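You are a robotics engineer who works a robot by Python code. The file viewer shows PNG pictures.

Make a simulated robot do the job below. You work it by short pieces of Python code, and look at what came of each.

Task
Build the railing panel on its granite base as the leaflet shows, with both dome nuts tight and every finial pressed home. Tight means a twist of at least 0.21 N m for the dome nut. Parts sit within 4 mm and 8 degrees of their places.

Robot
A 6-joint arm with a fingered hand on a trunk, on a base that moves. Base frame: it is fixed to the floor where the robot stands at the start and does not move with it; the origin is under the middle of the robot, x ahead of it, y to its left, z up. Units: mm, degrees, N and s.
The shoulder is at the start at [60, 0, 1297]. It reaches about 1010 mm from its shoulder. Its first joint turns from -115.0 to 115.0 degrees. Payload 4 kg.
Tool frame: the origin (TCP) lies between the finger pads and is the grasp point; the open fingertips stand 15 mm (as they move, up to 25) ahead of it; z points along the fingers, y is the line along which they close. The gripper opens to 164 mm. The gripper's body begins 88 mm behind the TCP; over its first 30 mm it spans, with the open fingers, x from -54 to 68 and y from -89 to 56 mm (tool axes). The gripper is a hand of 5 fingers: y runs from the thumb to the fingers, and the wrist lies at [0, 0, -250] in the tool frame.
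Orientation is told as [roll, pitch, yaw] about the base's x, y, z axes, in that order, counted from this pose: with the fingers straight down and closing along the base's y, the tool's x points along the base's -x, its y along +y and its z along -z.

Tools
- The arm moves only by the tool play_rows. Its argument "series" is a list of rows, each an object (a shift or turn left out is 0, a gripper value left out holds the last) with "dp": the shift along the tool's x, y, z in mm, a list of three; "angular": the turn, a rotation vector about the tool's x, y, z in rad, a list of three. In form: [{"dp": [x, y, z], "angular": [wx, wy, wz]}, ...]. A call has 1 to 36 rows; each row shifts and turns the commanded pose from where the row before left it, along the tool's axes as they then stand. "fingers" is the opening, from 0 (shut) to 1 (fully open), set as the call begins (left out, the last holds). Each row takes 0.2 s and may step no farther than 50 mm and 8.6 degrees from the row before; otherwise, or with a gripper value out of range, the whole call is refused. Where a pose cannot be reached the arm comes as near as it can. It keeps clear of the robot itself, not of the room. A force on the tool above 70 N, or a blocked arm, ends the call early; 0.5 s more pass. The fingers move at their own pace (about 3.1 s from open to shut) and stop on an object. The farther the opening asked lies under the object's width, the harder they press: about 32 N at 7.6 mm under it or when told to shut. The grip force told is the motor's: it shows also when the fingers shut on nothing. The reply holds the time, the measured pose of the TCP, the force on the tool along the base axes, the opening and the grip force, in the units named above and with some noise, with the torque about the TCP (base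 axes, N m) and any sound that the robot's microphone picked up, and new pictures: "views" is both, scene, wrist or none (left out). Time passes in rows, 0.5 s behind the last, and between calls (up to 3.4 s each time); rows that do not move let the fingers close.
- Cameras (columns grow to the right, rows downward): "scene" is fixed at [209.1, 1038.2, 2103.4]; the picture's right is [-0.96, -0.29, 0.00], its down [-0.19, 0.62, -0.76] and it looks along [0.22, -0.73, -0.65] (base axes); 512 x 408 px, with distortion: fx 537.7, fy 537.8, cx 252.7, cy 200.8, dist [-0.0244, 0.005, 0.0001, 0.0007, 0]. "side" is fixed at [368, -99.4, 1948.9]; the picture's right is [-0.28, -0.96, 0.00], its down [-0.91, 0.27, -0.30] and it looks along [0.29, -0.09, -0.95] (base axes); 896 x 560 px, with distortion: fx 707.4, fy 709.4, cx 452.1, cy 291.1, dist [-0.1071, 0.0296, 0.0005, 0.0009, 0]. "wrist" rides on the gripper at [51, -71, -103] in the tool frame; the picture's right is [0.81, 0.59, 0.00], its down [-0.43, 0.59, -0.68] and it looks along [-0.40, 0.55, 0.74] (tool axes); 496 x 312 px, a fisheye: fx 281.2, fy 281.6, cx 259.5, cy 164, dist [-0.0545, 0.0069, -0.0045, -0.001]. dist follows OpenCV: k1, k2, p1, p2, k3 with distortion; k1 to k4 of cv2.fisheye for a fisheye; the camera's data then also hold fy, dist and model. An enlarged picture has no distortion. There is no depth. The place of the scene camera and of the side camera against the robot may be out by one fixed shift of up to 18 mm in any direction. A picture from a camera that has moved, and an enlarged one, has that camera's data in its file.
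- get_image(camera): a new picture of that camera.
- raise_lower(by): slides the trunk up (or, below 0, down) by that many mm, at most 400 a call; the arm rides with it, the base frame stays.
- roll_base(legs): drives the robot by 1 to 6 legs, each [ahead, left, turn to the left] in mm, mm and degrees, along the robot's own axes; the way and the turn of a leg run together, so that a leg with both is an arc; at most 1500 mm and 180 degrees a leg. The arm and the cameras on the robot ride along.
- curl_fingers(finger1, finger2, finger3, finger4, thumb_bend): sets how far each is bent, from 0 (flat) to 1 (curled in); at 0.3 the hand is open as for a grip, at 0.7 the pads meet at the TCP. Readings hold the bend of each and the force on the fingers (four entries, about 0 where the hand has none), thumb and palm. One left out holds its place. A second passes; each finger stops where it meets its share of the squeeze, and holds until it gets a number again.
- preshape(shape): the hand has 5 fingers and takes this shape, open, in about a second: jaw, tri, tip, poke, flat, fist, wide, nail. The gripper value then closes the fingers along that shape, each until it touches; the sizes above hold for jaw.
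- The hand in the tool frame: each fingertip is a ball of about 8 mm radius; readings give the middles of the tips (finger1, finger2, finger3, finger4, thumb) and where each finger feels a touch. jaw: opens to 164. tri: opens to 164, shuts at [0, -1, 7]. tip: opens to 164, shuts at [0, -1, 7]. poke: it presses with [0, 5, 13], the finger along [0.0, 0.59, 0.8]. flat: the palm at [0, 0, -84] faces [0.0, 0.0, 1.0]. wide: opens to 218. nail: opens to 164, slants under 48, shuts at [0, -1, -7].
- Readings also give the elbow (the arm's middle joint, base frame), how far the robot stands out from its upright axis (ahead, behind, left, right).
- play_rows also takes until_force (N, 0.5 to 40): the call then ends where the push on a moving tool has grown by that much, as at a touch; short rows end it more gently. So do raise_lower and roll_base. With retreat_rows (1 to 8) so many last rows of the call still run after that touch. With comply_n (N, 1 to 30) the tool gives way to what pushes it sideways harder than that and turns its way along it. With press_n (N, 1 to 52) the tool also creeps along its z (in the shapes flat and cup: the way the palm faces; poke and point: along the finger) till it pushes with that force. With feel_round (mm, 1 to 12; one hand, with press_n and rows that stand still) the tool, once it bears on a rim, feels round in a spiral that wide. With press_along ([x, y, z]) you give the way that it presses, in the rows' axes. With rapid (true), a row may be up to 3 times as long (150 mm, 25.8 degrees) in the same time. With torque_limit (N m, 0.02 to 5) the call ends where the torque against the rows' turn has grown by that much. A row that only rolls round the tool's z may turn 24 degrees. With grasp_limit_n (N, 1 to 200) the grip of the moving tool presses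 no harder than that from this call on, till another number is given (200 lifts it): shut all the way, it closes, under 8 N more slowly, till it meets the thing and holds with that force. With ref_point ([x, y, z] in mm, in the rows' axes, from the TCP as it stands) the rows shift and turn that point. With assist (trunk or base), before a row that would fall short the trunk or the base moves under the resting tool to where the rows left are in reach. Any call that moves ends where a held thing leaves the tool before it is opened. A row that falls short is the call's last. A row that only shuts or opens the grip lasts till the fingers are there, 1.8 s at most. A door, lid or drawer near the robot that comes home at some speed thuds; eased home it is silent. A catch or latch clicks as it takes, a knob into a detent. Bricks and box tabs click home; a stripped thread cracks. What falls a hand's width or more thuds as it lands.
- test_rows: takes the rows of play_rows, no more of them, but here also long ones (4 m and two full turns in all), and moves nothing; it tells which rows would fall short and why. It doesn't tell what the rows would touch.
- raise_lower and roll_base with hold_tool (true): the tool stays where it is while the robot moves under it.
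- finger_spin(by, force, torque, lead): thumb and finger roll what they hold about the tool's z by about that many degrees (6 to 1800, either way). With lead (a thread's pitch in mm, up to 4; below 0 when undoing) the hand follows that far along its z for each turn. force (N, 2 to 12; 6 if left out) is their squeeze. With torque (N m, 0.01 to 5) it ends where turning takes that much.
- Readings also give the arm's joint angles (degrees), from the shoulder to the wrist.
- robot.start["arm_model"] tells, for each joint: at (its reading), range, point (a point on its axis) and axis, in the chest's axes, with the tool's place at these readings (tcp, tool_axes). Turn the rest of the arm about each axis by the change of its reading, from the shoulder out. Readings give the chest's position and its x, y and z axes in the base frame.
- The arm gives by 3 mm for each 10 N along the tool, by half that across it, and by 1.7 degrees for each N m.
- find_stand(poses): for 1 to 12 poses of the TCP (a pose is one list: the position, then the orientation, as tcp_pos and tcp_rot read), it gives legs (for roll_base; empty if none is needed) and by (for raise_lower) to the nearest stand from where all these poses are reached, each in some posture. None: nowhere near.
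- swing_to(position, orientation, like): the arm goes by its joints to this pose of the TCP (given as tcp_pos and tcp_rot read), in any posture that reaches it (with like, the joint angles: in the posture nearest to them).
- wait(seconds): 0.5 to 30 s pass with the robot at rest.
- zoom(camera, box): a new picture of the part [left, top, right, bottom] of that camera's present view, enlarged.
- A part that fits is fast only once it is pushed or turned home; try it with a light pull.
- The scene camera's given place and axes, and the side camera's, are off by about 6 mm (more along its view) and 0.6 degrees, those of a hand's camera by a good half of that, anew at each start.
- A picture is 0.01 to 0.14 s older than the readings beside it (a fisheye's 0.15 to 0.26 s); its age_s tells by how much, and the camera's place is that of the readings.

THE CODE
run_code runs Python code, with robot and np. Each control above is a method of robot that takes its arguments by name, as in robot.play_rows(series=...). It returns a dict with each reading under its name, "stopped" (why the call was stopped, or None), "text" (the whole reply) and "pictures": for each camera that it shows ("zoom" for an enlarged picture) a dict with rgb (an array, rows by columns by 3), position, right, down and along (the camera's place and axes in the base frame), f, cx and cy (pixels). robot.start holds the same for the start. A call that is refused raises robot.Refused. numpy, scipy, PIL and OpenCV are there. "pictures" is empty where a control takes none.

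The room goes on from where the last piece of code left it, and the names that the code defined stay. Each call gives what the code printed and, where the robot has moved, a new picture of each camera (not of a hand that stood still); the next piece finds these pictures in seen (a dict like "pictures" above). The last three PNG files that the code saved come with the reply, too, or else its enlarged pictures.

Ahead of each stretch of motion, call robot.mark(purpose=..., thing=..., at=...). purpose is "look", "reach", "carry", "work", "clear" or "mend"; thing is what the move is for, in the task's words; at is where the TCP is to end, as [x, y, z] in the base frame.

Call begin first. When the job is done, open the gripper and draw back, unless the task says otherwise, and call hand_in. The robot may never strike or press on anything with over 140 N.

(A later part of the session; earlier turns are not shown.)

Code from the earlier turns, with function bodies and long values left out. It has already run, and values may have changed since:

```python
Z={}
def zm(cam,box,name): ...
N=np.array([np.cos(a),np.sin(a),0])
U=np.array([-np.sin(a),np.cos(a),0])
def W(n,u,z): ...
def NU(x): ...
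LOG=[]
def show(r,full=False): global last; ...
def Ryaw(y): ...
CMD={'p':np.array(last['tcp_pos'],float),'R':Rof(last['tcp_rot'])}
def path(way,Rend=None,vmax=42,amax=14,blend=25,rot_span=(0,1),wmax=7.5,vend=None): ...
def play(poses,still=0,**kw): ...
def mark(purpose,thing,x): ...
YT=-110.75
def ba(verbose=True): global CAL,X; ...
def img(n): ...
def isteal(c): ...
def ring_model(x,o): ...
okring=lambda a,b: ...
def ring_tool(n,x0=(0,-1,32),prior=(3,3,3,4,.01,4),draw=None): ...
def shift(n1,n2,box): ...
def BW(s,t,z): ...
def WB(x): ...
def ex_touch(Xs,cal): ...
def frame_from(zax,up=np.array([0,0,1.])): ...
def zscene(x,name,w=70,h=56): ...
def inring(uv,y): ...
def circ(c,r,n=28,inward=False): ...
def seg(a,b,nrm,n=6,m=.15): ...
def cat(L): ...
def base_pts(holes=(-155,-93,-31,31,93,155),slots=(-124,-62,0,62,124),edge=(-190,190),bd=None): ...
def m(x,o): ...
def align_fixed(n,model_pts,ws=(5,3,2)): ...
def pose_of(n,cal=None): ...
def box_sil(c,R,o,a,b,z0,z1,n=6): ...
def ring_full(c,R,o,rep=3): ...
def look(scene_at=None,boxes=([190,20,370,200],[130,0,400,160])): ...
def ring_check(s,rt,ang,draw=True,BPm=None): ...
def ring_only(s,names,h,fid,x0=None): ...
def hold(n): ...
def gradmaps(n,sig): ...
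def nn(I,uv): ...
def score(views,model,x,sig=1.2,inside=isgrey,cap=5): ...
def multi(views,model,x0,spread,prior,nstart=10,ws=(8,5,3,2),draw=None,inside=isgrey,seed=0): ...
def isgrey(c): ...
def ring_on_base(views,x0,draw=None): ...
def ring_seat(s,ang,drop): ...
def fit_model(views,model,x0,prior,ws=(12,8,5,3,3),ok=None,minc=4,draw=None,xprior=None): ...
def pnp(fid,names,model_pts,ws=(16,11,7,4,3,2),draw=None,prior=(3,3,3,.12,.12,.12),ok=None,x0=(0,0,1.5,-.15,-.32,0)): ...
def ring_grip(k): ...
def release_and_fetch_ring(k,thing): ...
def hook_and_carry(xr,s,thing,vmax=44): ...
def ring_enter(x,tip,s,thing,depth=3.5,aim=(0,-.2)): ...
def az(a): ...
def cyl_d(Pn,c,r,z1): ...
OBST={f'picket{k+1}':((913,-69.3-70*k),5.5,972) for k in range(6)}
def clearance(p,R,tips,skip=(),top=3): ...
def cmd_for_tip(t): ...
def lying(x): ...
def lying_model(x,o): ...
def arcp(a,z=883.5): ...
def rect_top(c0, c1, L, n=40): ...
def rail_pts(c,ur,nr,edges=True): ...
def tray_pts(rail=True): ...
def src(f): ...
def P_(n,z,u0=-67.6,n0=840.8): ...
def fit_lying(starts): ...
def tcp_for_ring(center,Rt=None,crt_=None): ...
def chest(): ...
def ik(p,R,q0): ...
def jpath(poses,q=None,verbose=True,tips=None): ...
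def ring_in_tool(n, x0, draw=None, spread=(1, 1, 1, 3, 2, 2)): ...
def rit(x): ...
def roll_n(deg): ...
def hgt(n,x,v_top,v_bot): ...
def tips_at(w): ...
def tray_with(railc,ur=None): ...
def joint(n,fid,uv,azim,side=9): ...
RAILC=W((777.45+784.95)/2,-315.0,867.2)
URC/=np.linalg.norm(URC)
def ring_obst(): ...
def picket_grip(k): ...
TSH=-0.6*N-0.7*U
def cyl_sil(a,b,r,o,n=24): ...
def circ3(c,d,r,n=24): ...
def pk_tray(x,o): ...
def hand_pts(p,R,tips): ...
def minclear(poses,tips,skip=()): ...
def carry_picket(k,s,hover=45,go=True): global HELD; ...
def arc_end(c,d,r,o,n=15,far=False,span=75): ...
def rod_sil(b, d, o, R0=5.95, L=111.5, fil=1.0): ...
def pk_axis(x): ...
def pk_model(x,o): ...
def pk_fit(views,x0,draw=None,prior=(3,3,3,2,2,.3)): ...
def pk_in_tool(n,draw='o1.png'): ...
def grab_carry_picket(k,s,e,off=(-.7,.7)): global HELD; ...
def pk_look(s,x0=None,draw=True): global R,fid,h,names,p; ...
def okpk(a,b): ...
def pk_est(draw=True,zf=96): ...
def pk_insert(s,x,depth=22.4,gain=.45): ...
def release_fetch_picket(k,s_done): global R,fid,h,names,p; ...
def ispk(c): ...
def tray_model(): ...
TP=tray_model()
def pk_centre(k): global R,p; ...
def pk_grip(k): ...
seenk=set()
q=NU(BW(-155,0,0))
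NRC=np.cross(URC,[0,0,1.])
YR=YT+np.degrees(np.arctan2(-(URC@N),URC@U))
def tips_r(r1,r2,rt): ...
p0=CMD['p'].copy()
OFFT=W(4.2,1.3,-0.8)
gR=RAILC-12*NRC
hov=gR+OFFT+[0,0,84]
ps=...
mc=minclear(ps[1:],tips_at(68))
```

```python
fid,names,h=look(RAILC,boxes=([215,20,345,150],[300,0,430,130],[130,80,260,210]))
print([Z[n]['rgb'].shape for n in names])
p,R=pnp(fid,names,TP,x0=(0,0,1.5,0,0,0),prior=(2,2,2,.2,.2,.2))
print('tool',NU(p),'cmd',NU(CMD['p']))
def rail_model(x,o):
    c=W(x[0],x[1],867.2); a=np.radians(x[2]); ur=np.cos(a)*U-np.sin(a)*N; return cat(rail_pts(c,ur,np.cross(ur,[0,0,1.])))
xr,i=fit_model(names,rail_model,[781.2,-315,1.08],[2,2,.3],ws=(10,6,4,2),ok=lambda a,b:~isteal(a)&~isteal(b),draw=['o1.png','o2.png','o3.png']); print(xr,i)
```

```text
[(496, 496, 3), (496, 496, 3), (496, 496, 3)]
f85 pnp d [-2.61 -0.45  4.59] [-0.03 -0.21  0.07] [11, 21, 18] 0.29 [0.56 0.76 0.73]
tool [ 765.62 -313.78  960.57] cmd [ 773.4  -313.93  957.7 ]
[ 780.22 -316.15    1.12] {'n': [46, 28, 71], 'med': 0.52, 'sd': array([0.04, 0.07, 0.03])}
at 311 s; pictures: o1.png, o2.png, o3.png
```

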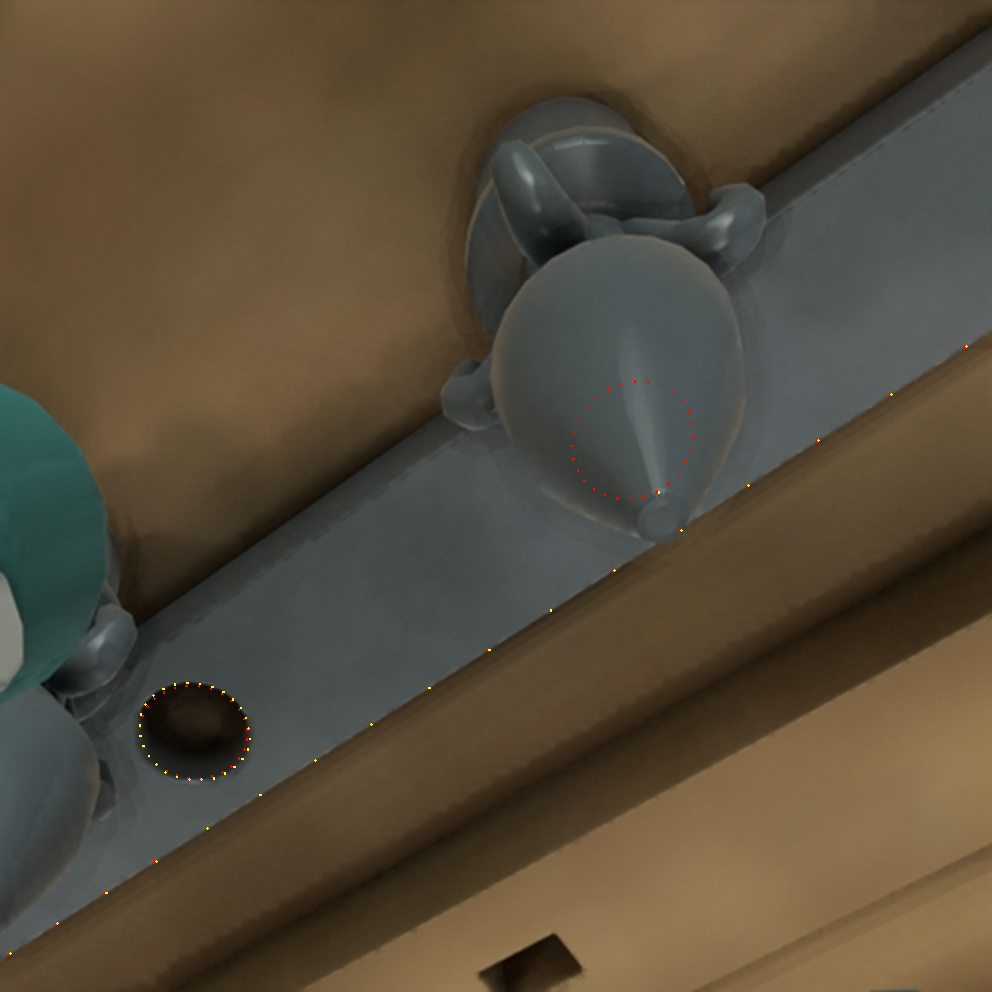

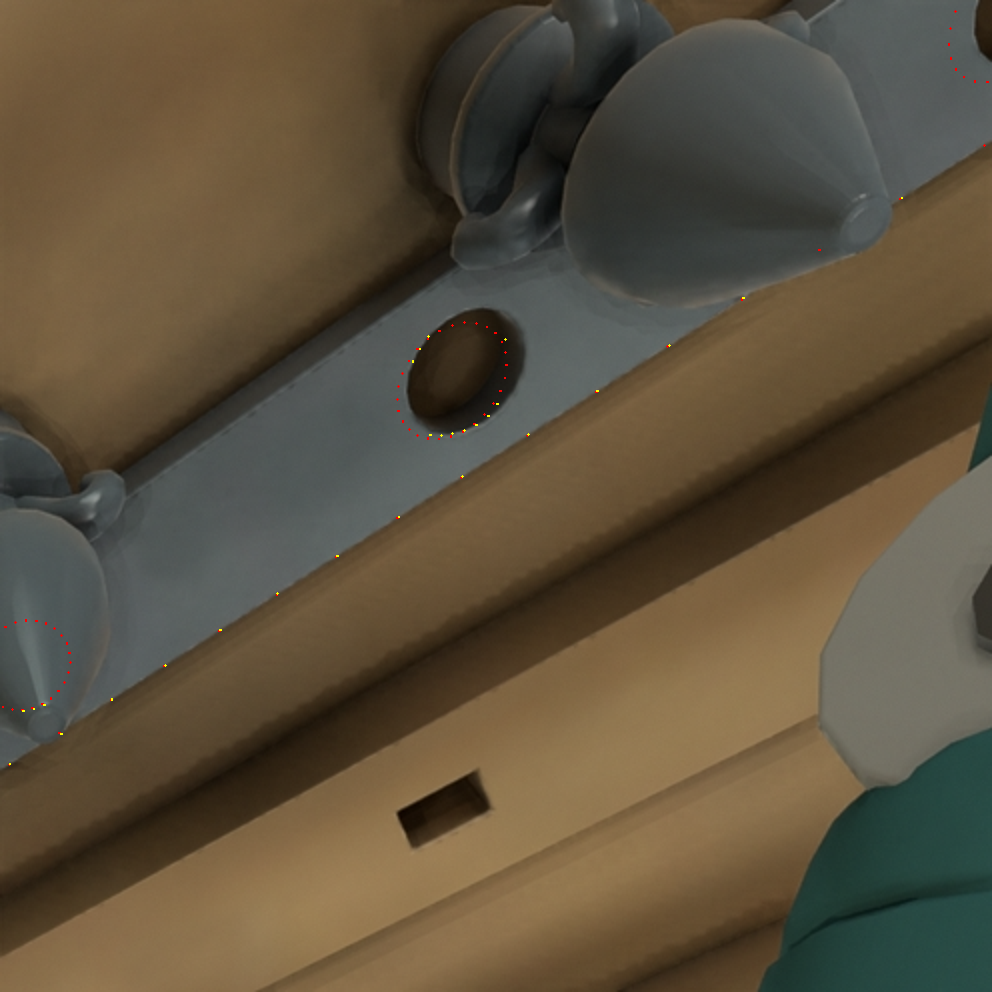

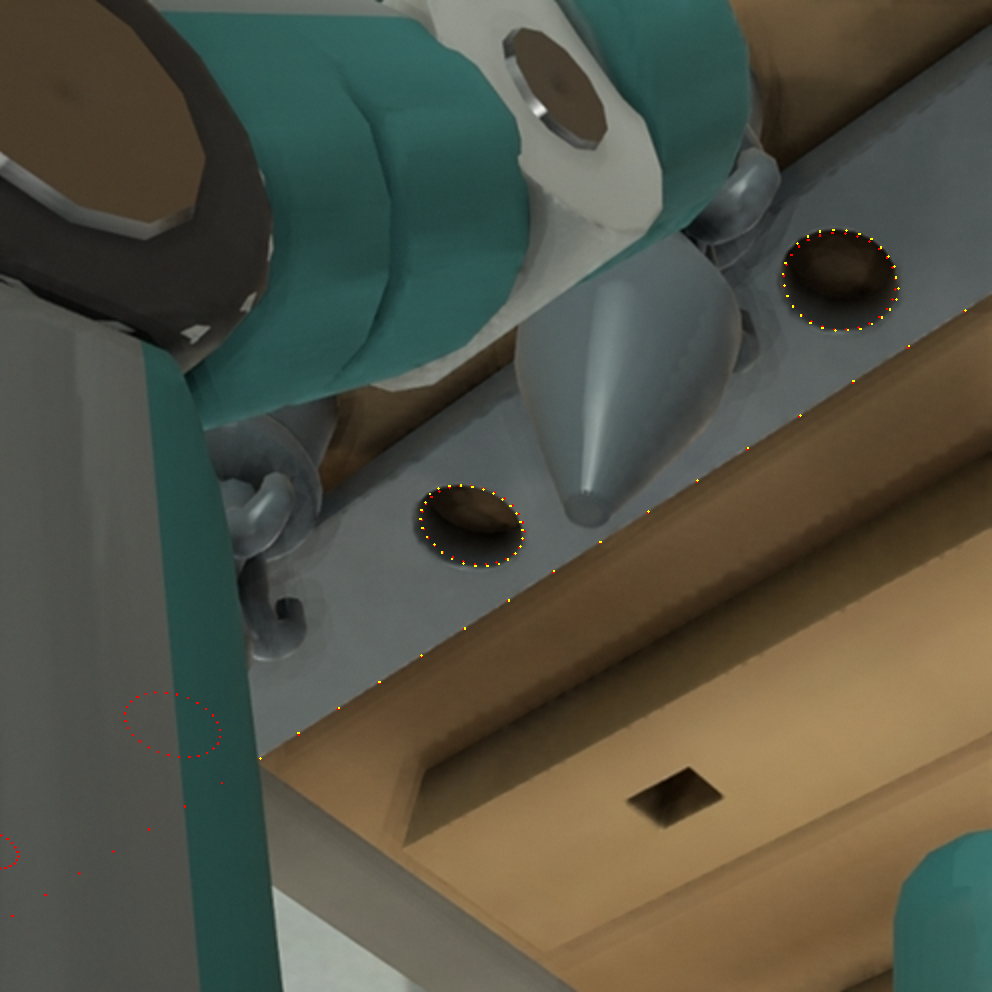

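```python
TPR=tray_with(RAILC,URC)
p,R=pnp(fid,names,TPR,x0=(0,0,1.5,0,0,0),prior=(2,2,2,.2,.2,.2),draw=['o1.png','o2.png','o3.png'])
print('tool',NU(p),'cmd',NU(CMD['p']),'read',NU(np.array(last['tcp_pos'])))
xr,i=fit_model(names,rail_model,[781.2,-315,1.08],[2,2,.3],ws=(6,4,2),ok=lambda a,b:~isteal(a)&~isteal(b)); print(xr,i)
print('rail in tool',R.T@(W(xr[0],xr[1],867.2)-p), np.degrees(R.T@URC))
```

```text
f85 pnp d [ 0.03 -0.74  2.  ] [ 0.13 -0.08  0.12] [56, 69, 82] 0.44 [0.27 0.2  0.12]
tool [ 768.27 -314.06  957.98] cmd [ 773.4  -313.93  957.7 ] read [ 768.53 -314.61  954.7 ]
[ 781.19 -315.      1.08] {'n': [45, 48, 71], 'med': 0.49, 'sd': array([0.04, 0.05, 0.03])}
rail in tool [-1.35 12.48 90.84] [57.3  -0.15  0.13]
at 311 s; pictures: o1.png, o2.png, o3.png
```

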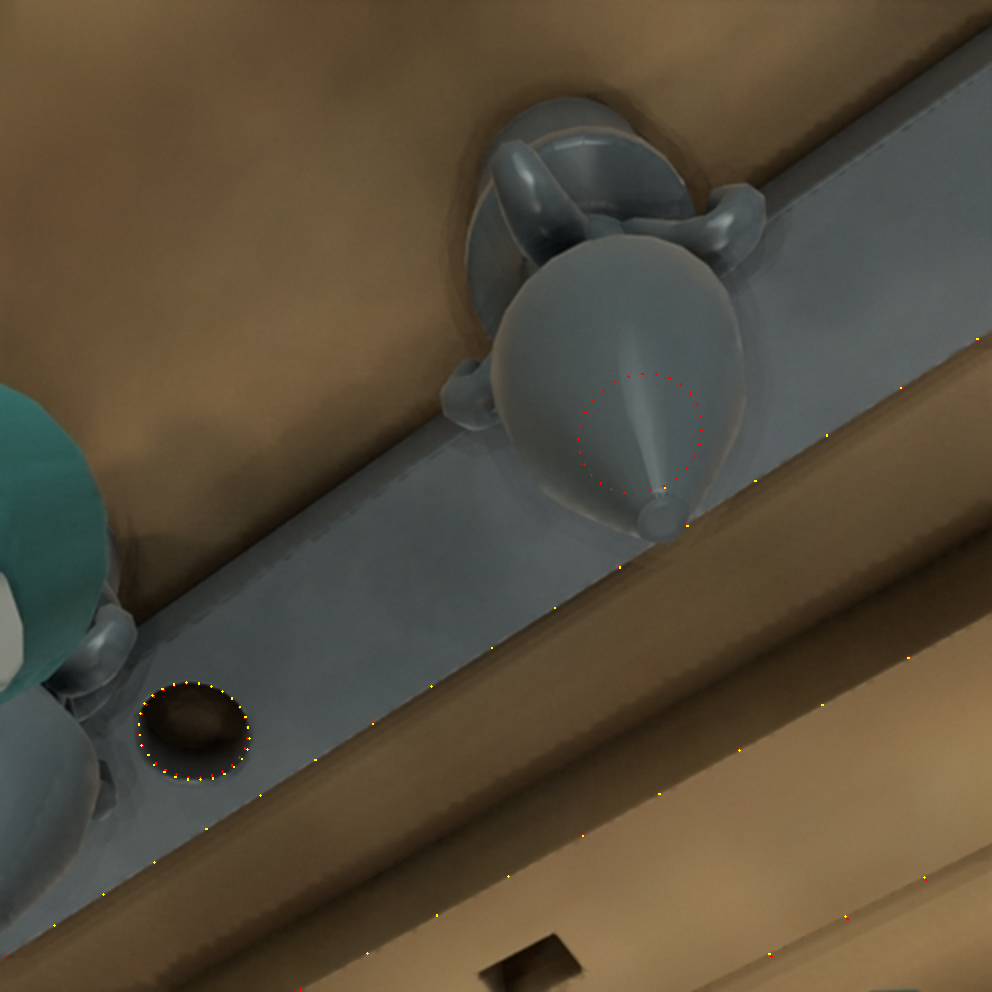

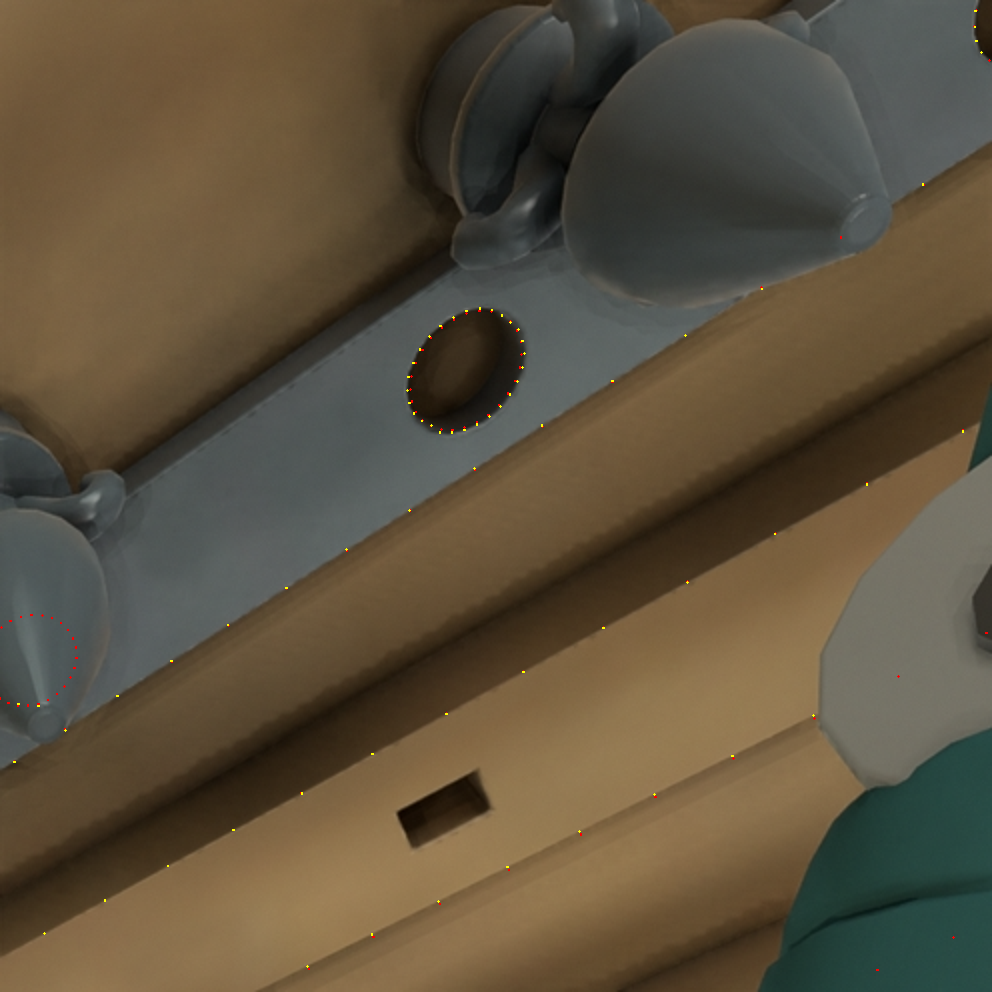

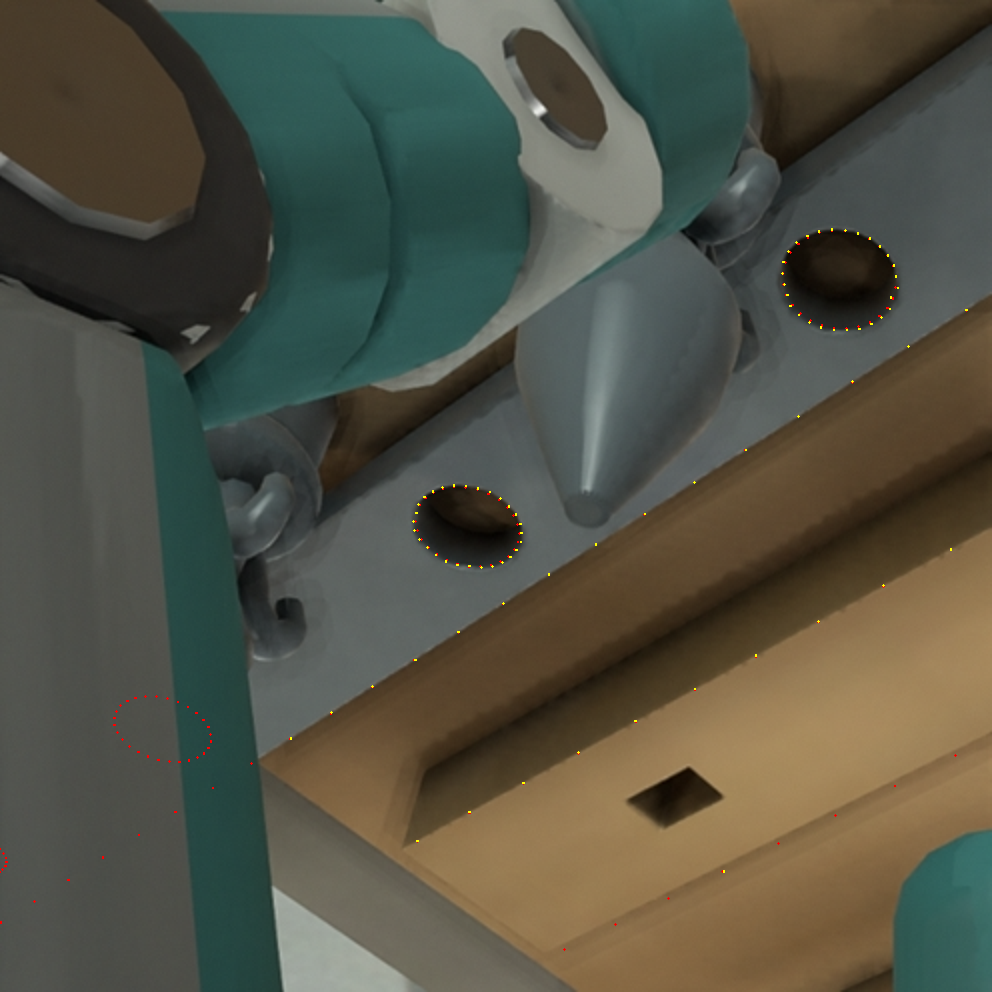

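```python
r=show(robot.curl_fingers(finger1=0.398,finger2=0.552,finger3=0.552,finger4=0.398,thumb_bend=0.645)); print(r['fingertips'],r['bend'])
g=p+R@np.array([-1.05,2,0]); 
print(min(clearance(g+[0,0,-z],R,np.array(r['fingertips'])+[-.3,1,0],top=1)[0][::-1] for z in range(0,86,4)))
```

```text
t 311.8 stop None | nuz [ 768.57 -314.71  954.9 ] rot [0.3, 0.0, -109.8] F [-0.4  -0.36  0.2 ] M [0.01, -0.01, 0.01] w 65.5 grip 0.0 [0.0, 0.1, 0.1, 0.0, 0.0, 0.1]
    ['mean force: [0.14, -0.19, 0.0]']
[[80.2, -26.0, 6.8], [22.7, 31.8, 7.5], [-22.9, 32.0, 6.1], [-78.6, -26.0, 7.3], [0.2, -19.5, 7.3]] [0.33, 0.55, 0.55, 0.33, 0.64]
(-2.1, 'fin6a')
at 312 s; pictures: scene, wrist, side
```

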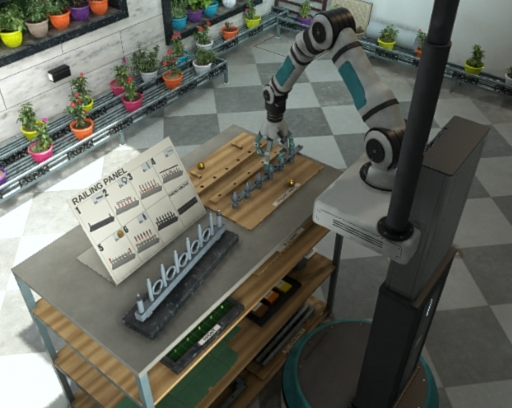

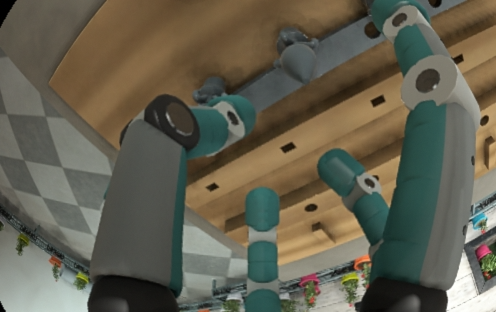

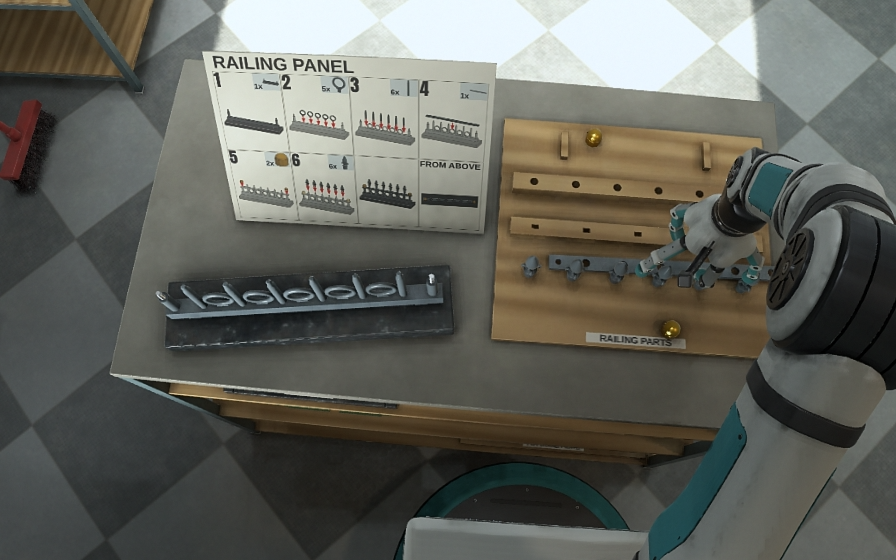

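```python
r=robot.get_image(camera='wrist'); print([k for k in r]); print(r['text'][:600])
if 'fingertips' not in r:
    r=show(robot.wait(seconds=0.5))
print(r['fingertips'],r['bend'])
print(min(clearance(g+[0,0,-z],R,np.array(r['fingertips'])+[-.3,1,0],top=1)[0][::-1] for z in range(0,86,4)))
```

```text
['stopped', 'text', 'taken', 'pictures']
taken
t 312.3 stop None | nuz [ 768.66 -314.67  954.9 ] rot [0.3, 0.0, -109.8] F [-0.32 -0.01 -0.8 ] M [-0.02, 0.0, -0.01] w 55.6 grip 0.0 [0.1, 0.0, 0.0, 0.0, 0.1, 0.0]
    ['mean force: [-0.28, 0.17, 0.13]']
[[71.3, -23.4, 7.2], [22.7, 31.8, 7.5], [-22.9, 32.0, 6.1], [-69.5, -23.7, 7.0], [0.2, -19.5, 7.3]] [0.38, 0.55, 0.55, 0.38, 0.64]
(3.3, 'fin6a')
at 312 s; pictures: scene, wrist, side
```

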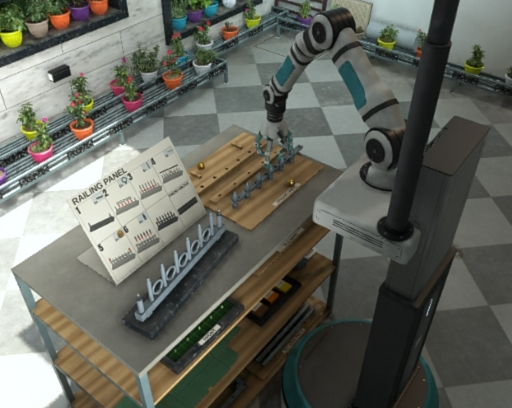

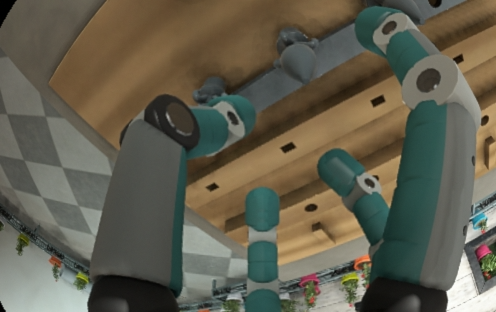

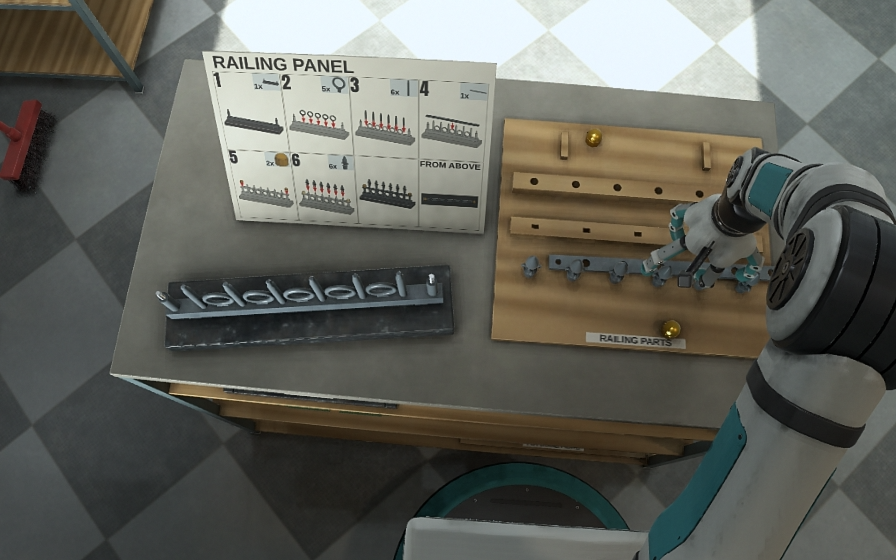

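```python
d=R@np.array([-1.05,1.0,0]); d[2]=0
ps=path([CMD['p']+d+[0,0,-12],CMD['p']+d+[0,0,-66]],vmax=18,amax=6,vend=4,blend=6); print(len(ps))
r=play(ps,still=1); print(r['fingertips'],r['bend'])
fid,names,h=look(RAILC,boxes=([200,70,330,200],[300,20,430,150],[130,0,400,160]))
p,R=pnp(fid,names,TPR,x0=(0,0,1.5,0,0,0),prior=(2,2,2,.2,.2,.2),draw=['o1.png','o2.png','o3.png'])
print('tool',NU(p),'cmd',NU(CMD['p']),'read',NU(np.array(last['tcp_pos'])))
print('rail in tool',R.T@(RAILC-p), np.degrees(R.T@URC))
```

```text
8
t 314.3 stop None | nuz [ 770.26 -315.78  892.3 ] rot [0.3, 0.0, -109.8] F [-0.72 -0.91  0.  ] M [0.0, 0.02, 0.01] w 53.3 grip 0.0 [0.0, 0.0, 0.0, 0.0, 0.0, 0.1]
    ["joints allow a turn about the tool's z of: [190.0, -150.0]"]
    cmd [ 774.42 -314.96  891.7 ] meas-cmd [-4.16 -0.82  0.6 ]
[[68.4, -21.5, 7.1], [22.7, 31.8, 7.5], [-22.9, 32.0, 6.1], [-69.2, -23.1, 7.5], [0.2, -19.5, 7.3]] [0.39, 0.55, 0.55, 0.39, 0.64]
f86 pnp d [ 0.67 -0.05  0.56] [0.15 0.01 0.05] [40, 8, 55] 0.35 [0.12 0.19 0.18]
tool [ 770.11 -315.18  892.84] cmd [ 774.42 -314.96  891.7 ] read [ 770.26 -315.78  892.3 ]
rail in tool [-0.04 10.98 25.69] [57.3  -0.18  0.09]
at 314 s; pictures: scene, wrist, side, o1.png, o2.png, o3.png
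```

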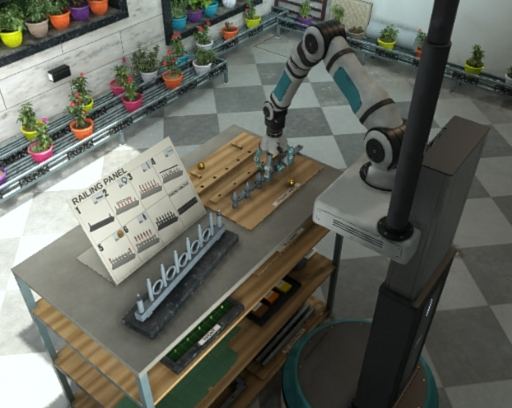

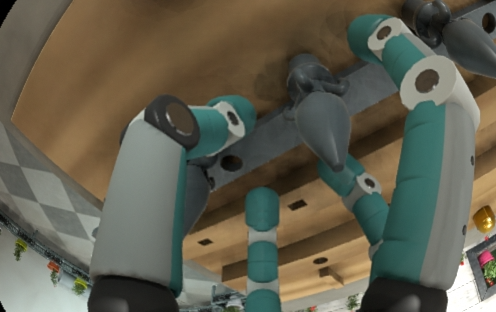

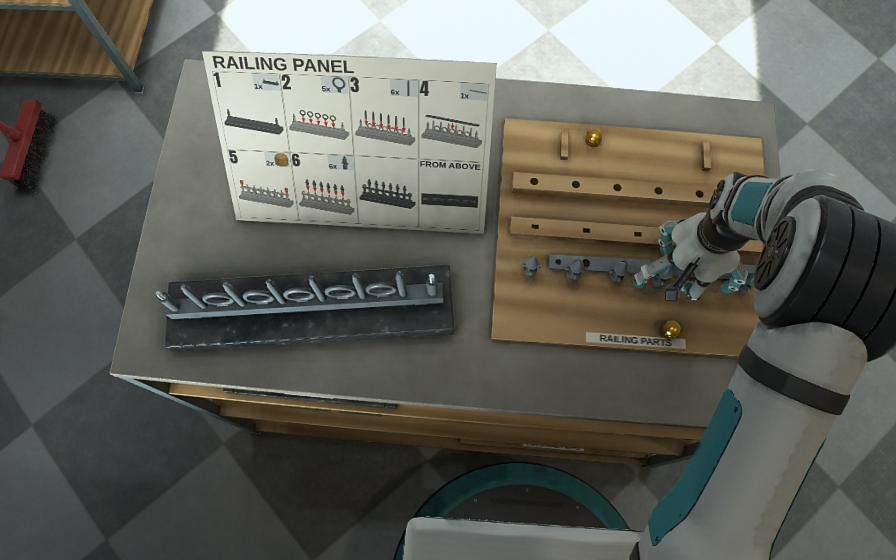

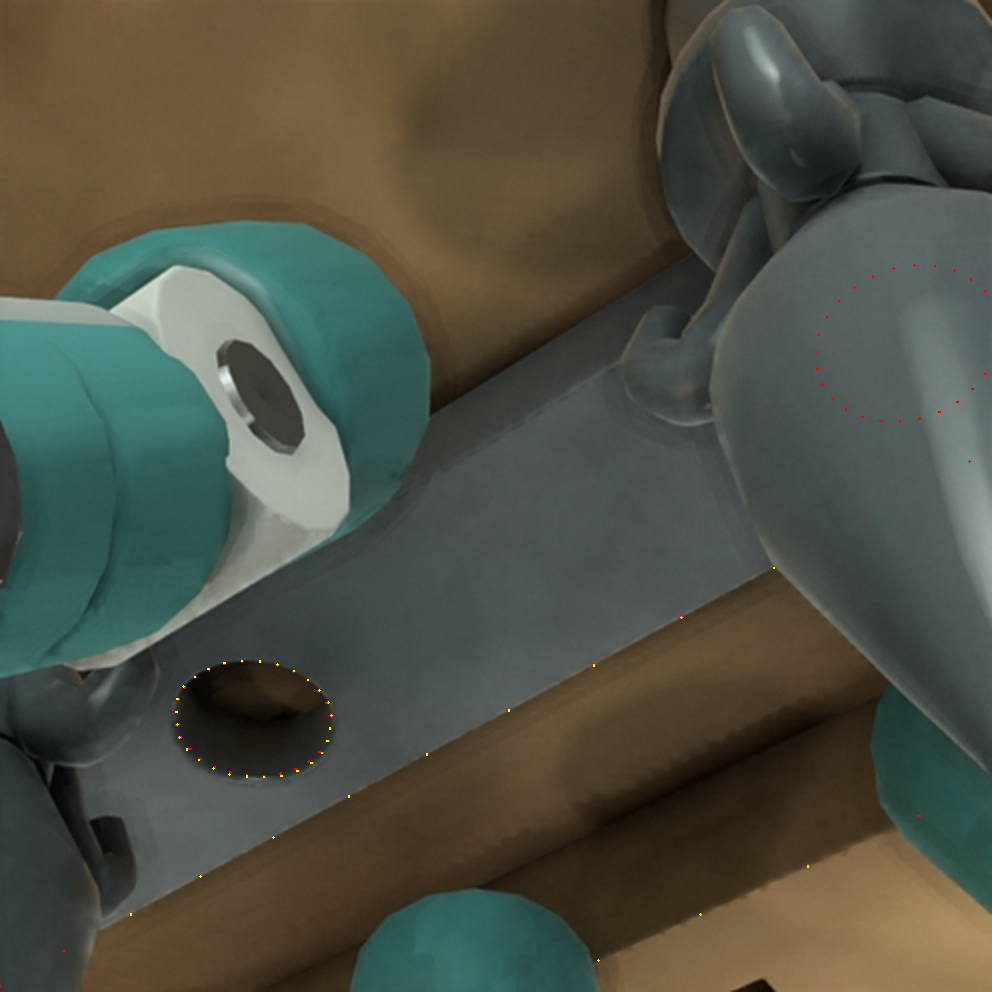

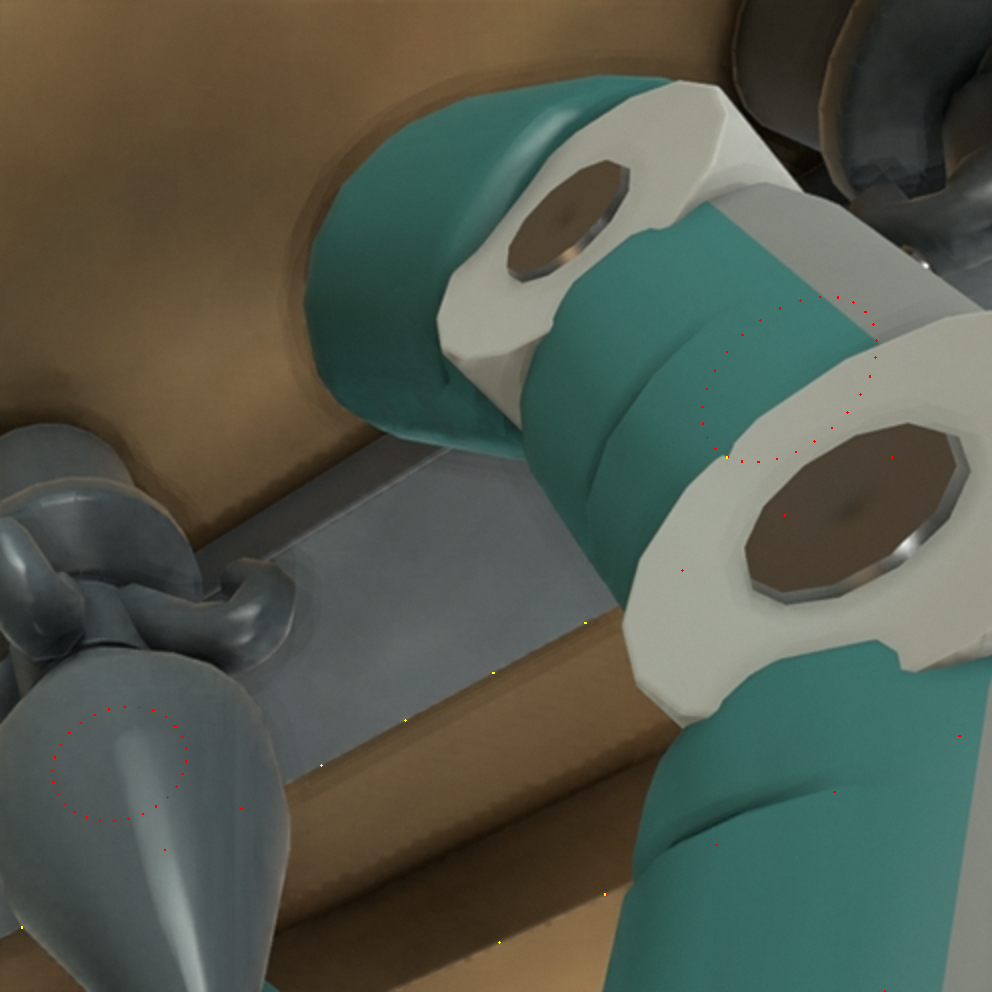

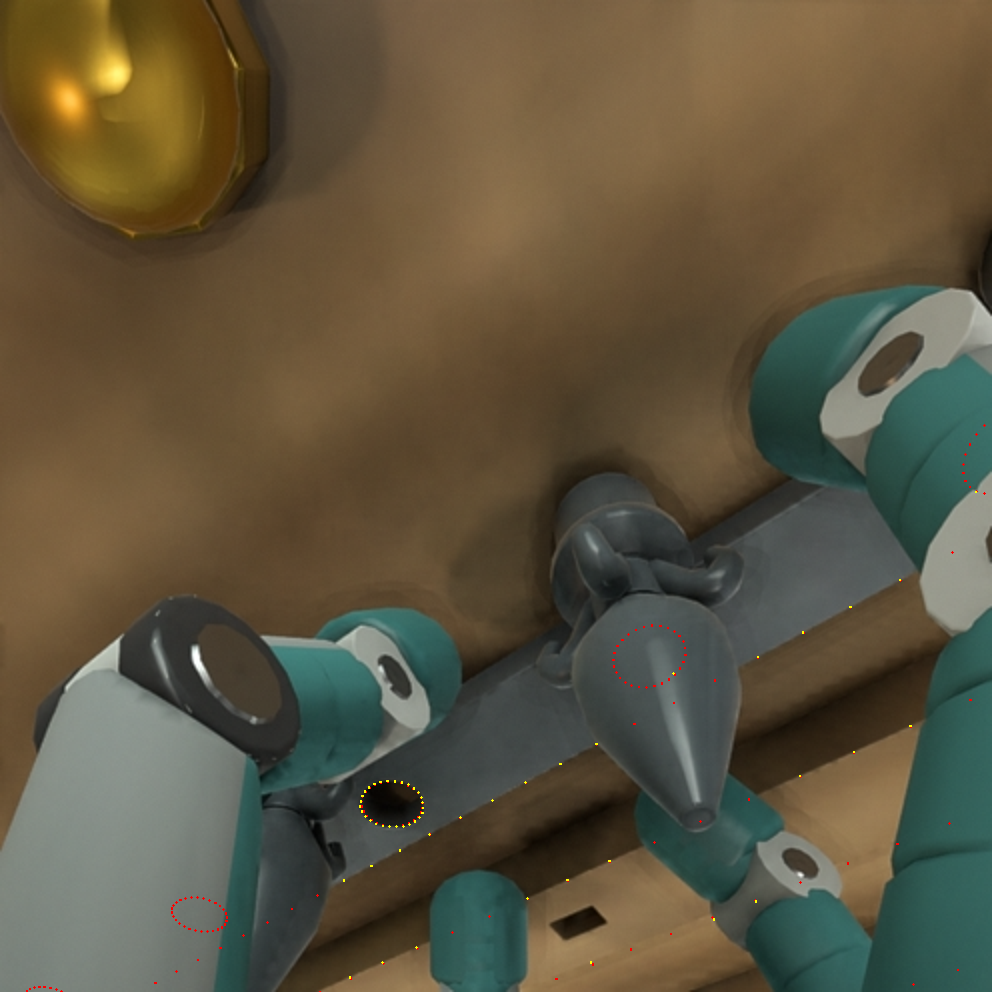

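```python
p0=CMD['p'].copy(); off=np.array(last['tcp_pos'])-p0; z0=last['tcp_pos'][2]; R_=CMD['R']
ps=[(p0-.5*NRC+[0,0,-z],R_) for z in (3,7.5,11.5,14.5,16.5,18,19.3,20.5,21.7)]
r=play(ps,until_force=6); print('down',z0-r['tcp_pos'][2],r['fingertips'],r.get('touch'))
if r['stopped']: CMD['p']=np.array(r['tcp_pos'])-off
fid,names,h=look(RAILC,boxes=([200,70,330,200],[130,0,400,160]))
p,R=pnp(fid,names,TPR,x0=(0,0,1,0,0,0),prior=(2,2,2,.2,.2,.2),draw=['o1.png','o2.png'])
print('tool',NU(p),'rail in tool',R.T@(RAILC-p), np.degrees(R.T@URC))
```

```text
t 316.4 stop stopped in row 8: the force on the tool changed by as much as was asked; the commanded pose now lies on the row's line, as far along as the tool got | nuz [ 768.25 -314.72  874.4 ] rot [0.4, 0.0, -109.7] F [0.91 0.13 0.1 ] M [0.01, -0.01, -0.01] w 52.2 grip 0.3 [0.1, 0.5, 0.3, 0.0, 0.1, 0.1]
    ['touch: [-, [23.4, 25.2, 8.2], -, -, -]', "joints allow a turn about the tool's z of: [190.0, -150.0]", "stopped in row 8: the force on the tool changed by as much as was asked; the commanded pose now lies on the row's line, as far along as the tool got"]
    cmd [ 768.25 -314.72  874.4 ] meas-cmd [0. 0. 0.]
down 17.899999999999977 [[66.8, -22.9, 6.0], [22.6, 31.4, 7.7], [-23.0, 32.7, 7.1], [-69.2, -23.1, 7.5], [0.2, -20.3, 6.5]] [None, [23.4, 25.2, 8.2], None, None, None]
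f87 pnp d [ 1.49 -0.39 -0.79] [ 0.15 -0.07 -0.06] [32, 48] 0.28 [0.21 0.36 0.39]
tool [ 769.39 -314.99  874.54] rail in tool [-0.19 11.75  7.43] [57.3  -0.27  0.11]
at 316 s; pictures: scene, wrist, side, h87.png, o1.png, o2.png
```

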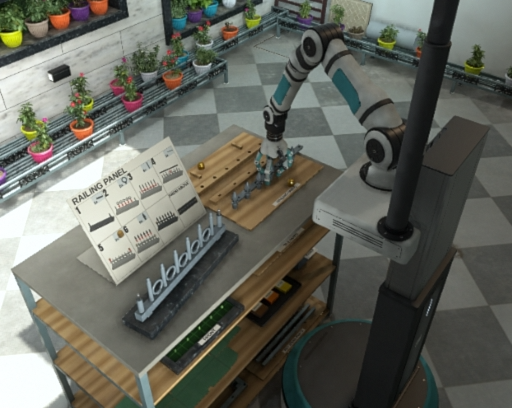

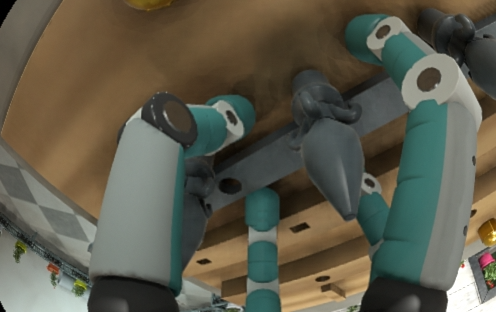

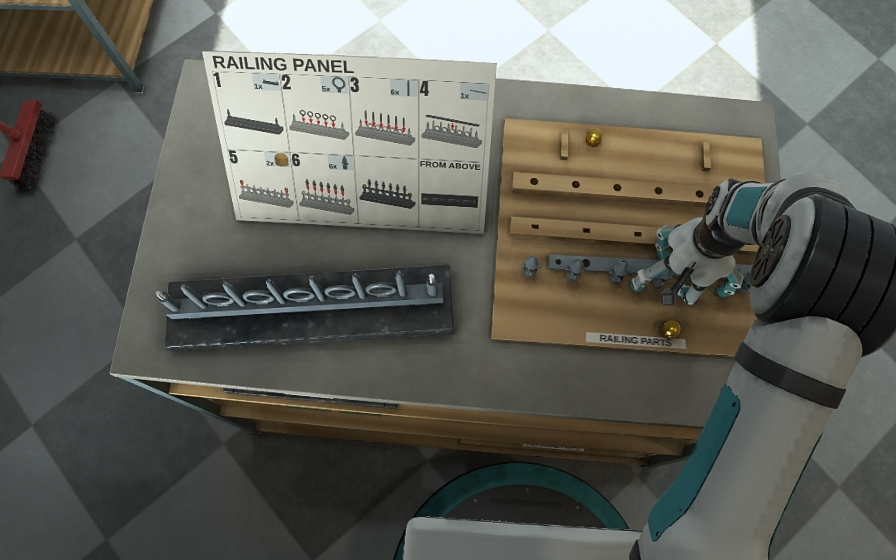

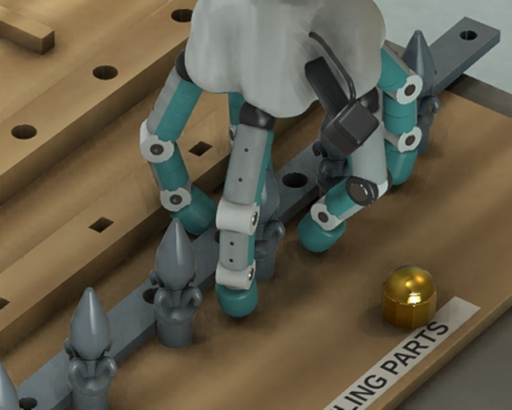

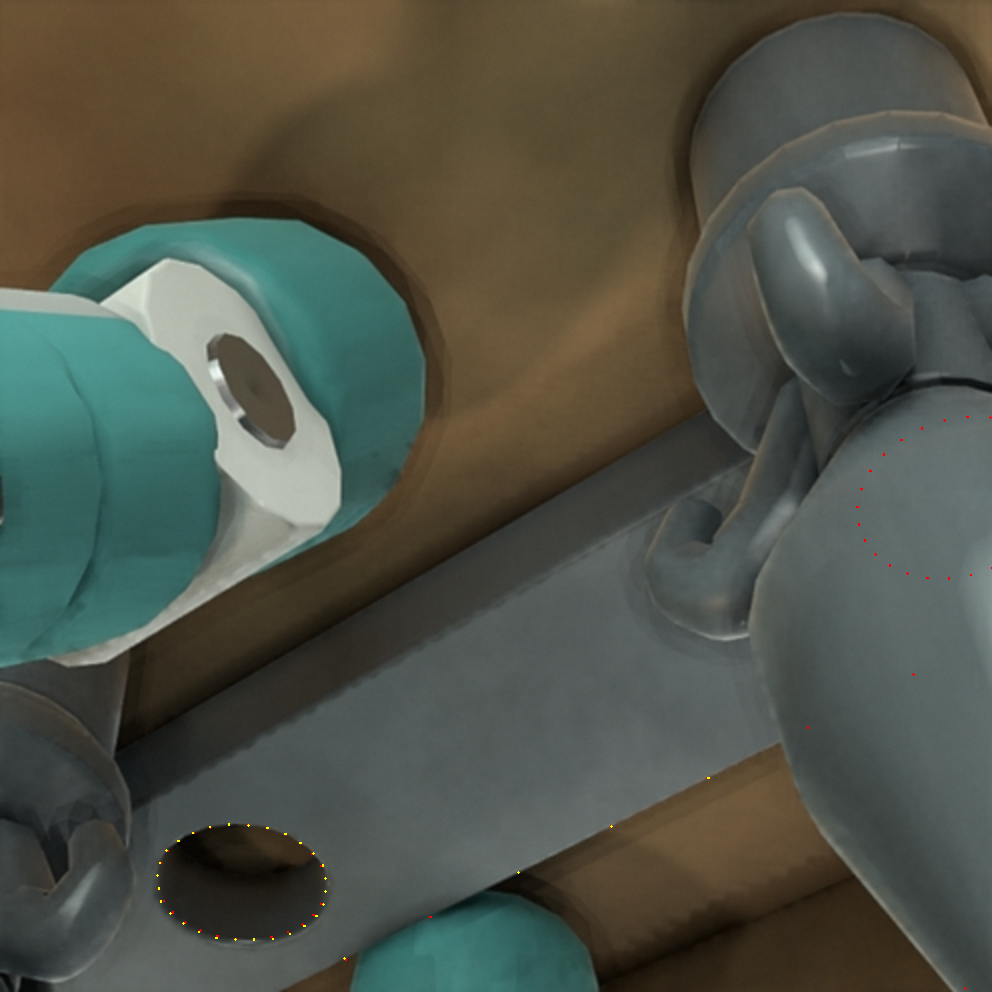

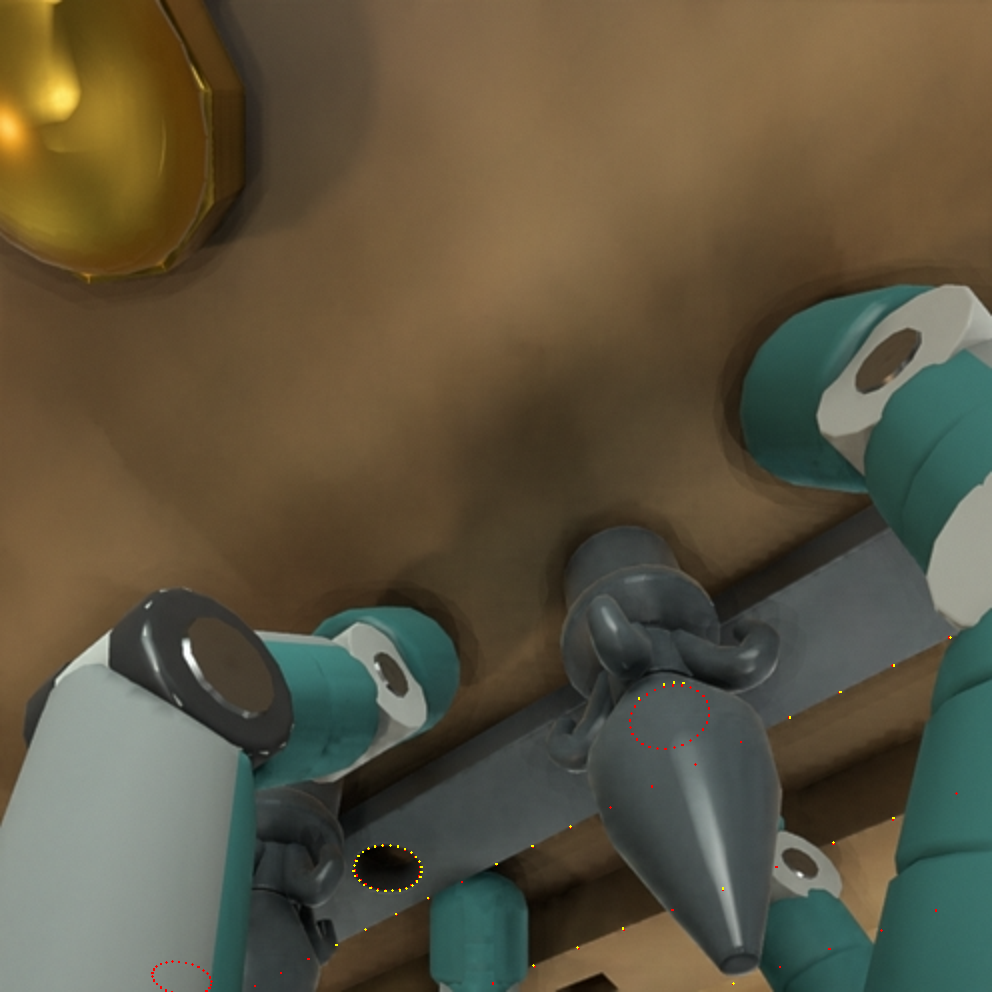

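```python
r=play([(CMD['p']+[0,0,-1.3],CMD['R'])]); print(r['fingertips'],r.get('touch'))
r=show(robot.curl_fingers(finger2=0.564,finger3=0.564,thumb_bend=0.70)); print(r['fingertips'],r['bend'])
```

```text
t 316.9 stop None | nuz [ 768.39 -315.09  874.3 ] rot [0.4, 0.0, -109.7] F [0.84 0.32 1.7 ] M [0.02, -0.03, -0.04] w 53.1 grip 1.2 [0.0, 1.0, 0.3, 0.1, 0.5, 0.1]
    ['touch: [-, [22.7, 28.7, 12.7], [-23.8, 23.4, 7.5], -, [-0.3, -23.0, 15.9]]', "joints allow a turn about the tool's z of: [190.0, -150.0]"]
    cmd [ 772.42 -313.9   872.5 ] meas-cmd [-4.02 -1.2   1.8 ]
[[68.3, -22.4, 5.8], [22.6, 31.4, 7.7], [-23.0, 32.7, 7.1], [-69.2, -23.1, 7.5], [-1.0, -20.7, 5.1]] [None, [22.7, 28.7, 12.7], [-23.8, 23.4, 7.5], None, [-0.3, -23.0, 15.9]]
t 318.1 stop None | nuz [ 768.44 -314.65  874.4 ] rot [0.4, 0.0, -109.7] F [-0.24 -1.05  2.1 ] M [-0.01, 0.03, 0.01] w 54.9 grip 2.5 [0.0, 0.5, 0.6, 0.1, 4.1, 0.0]
    ['mean force: [0.9, -0.74, 2.74]', 'touch: [-, [22.6, 24.0, 8.0], [-20.7, 24.2, 7.7], -, [0.1, -3.8, 11.1]]']
[[68.3, -22.4, 5.8], [23.2, 29.7, 5.8], [-21.0, 30.1, 3.6], [-69.2, -23.1, 7.5], [0.2, -6.9, 7.2]] [0.39, 0.56, 0.57, 0.39, 0.7]
at 318 s; pictures: scene, wrist, side
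```

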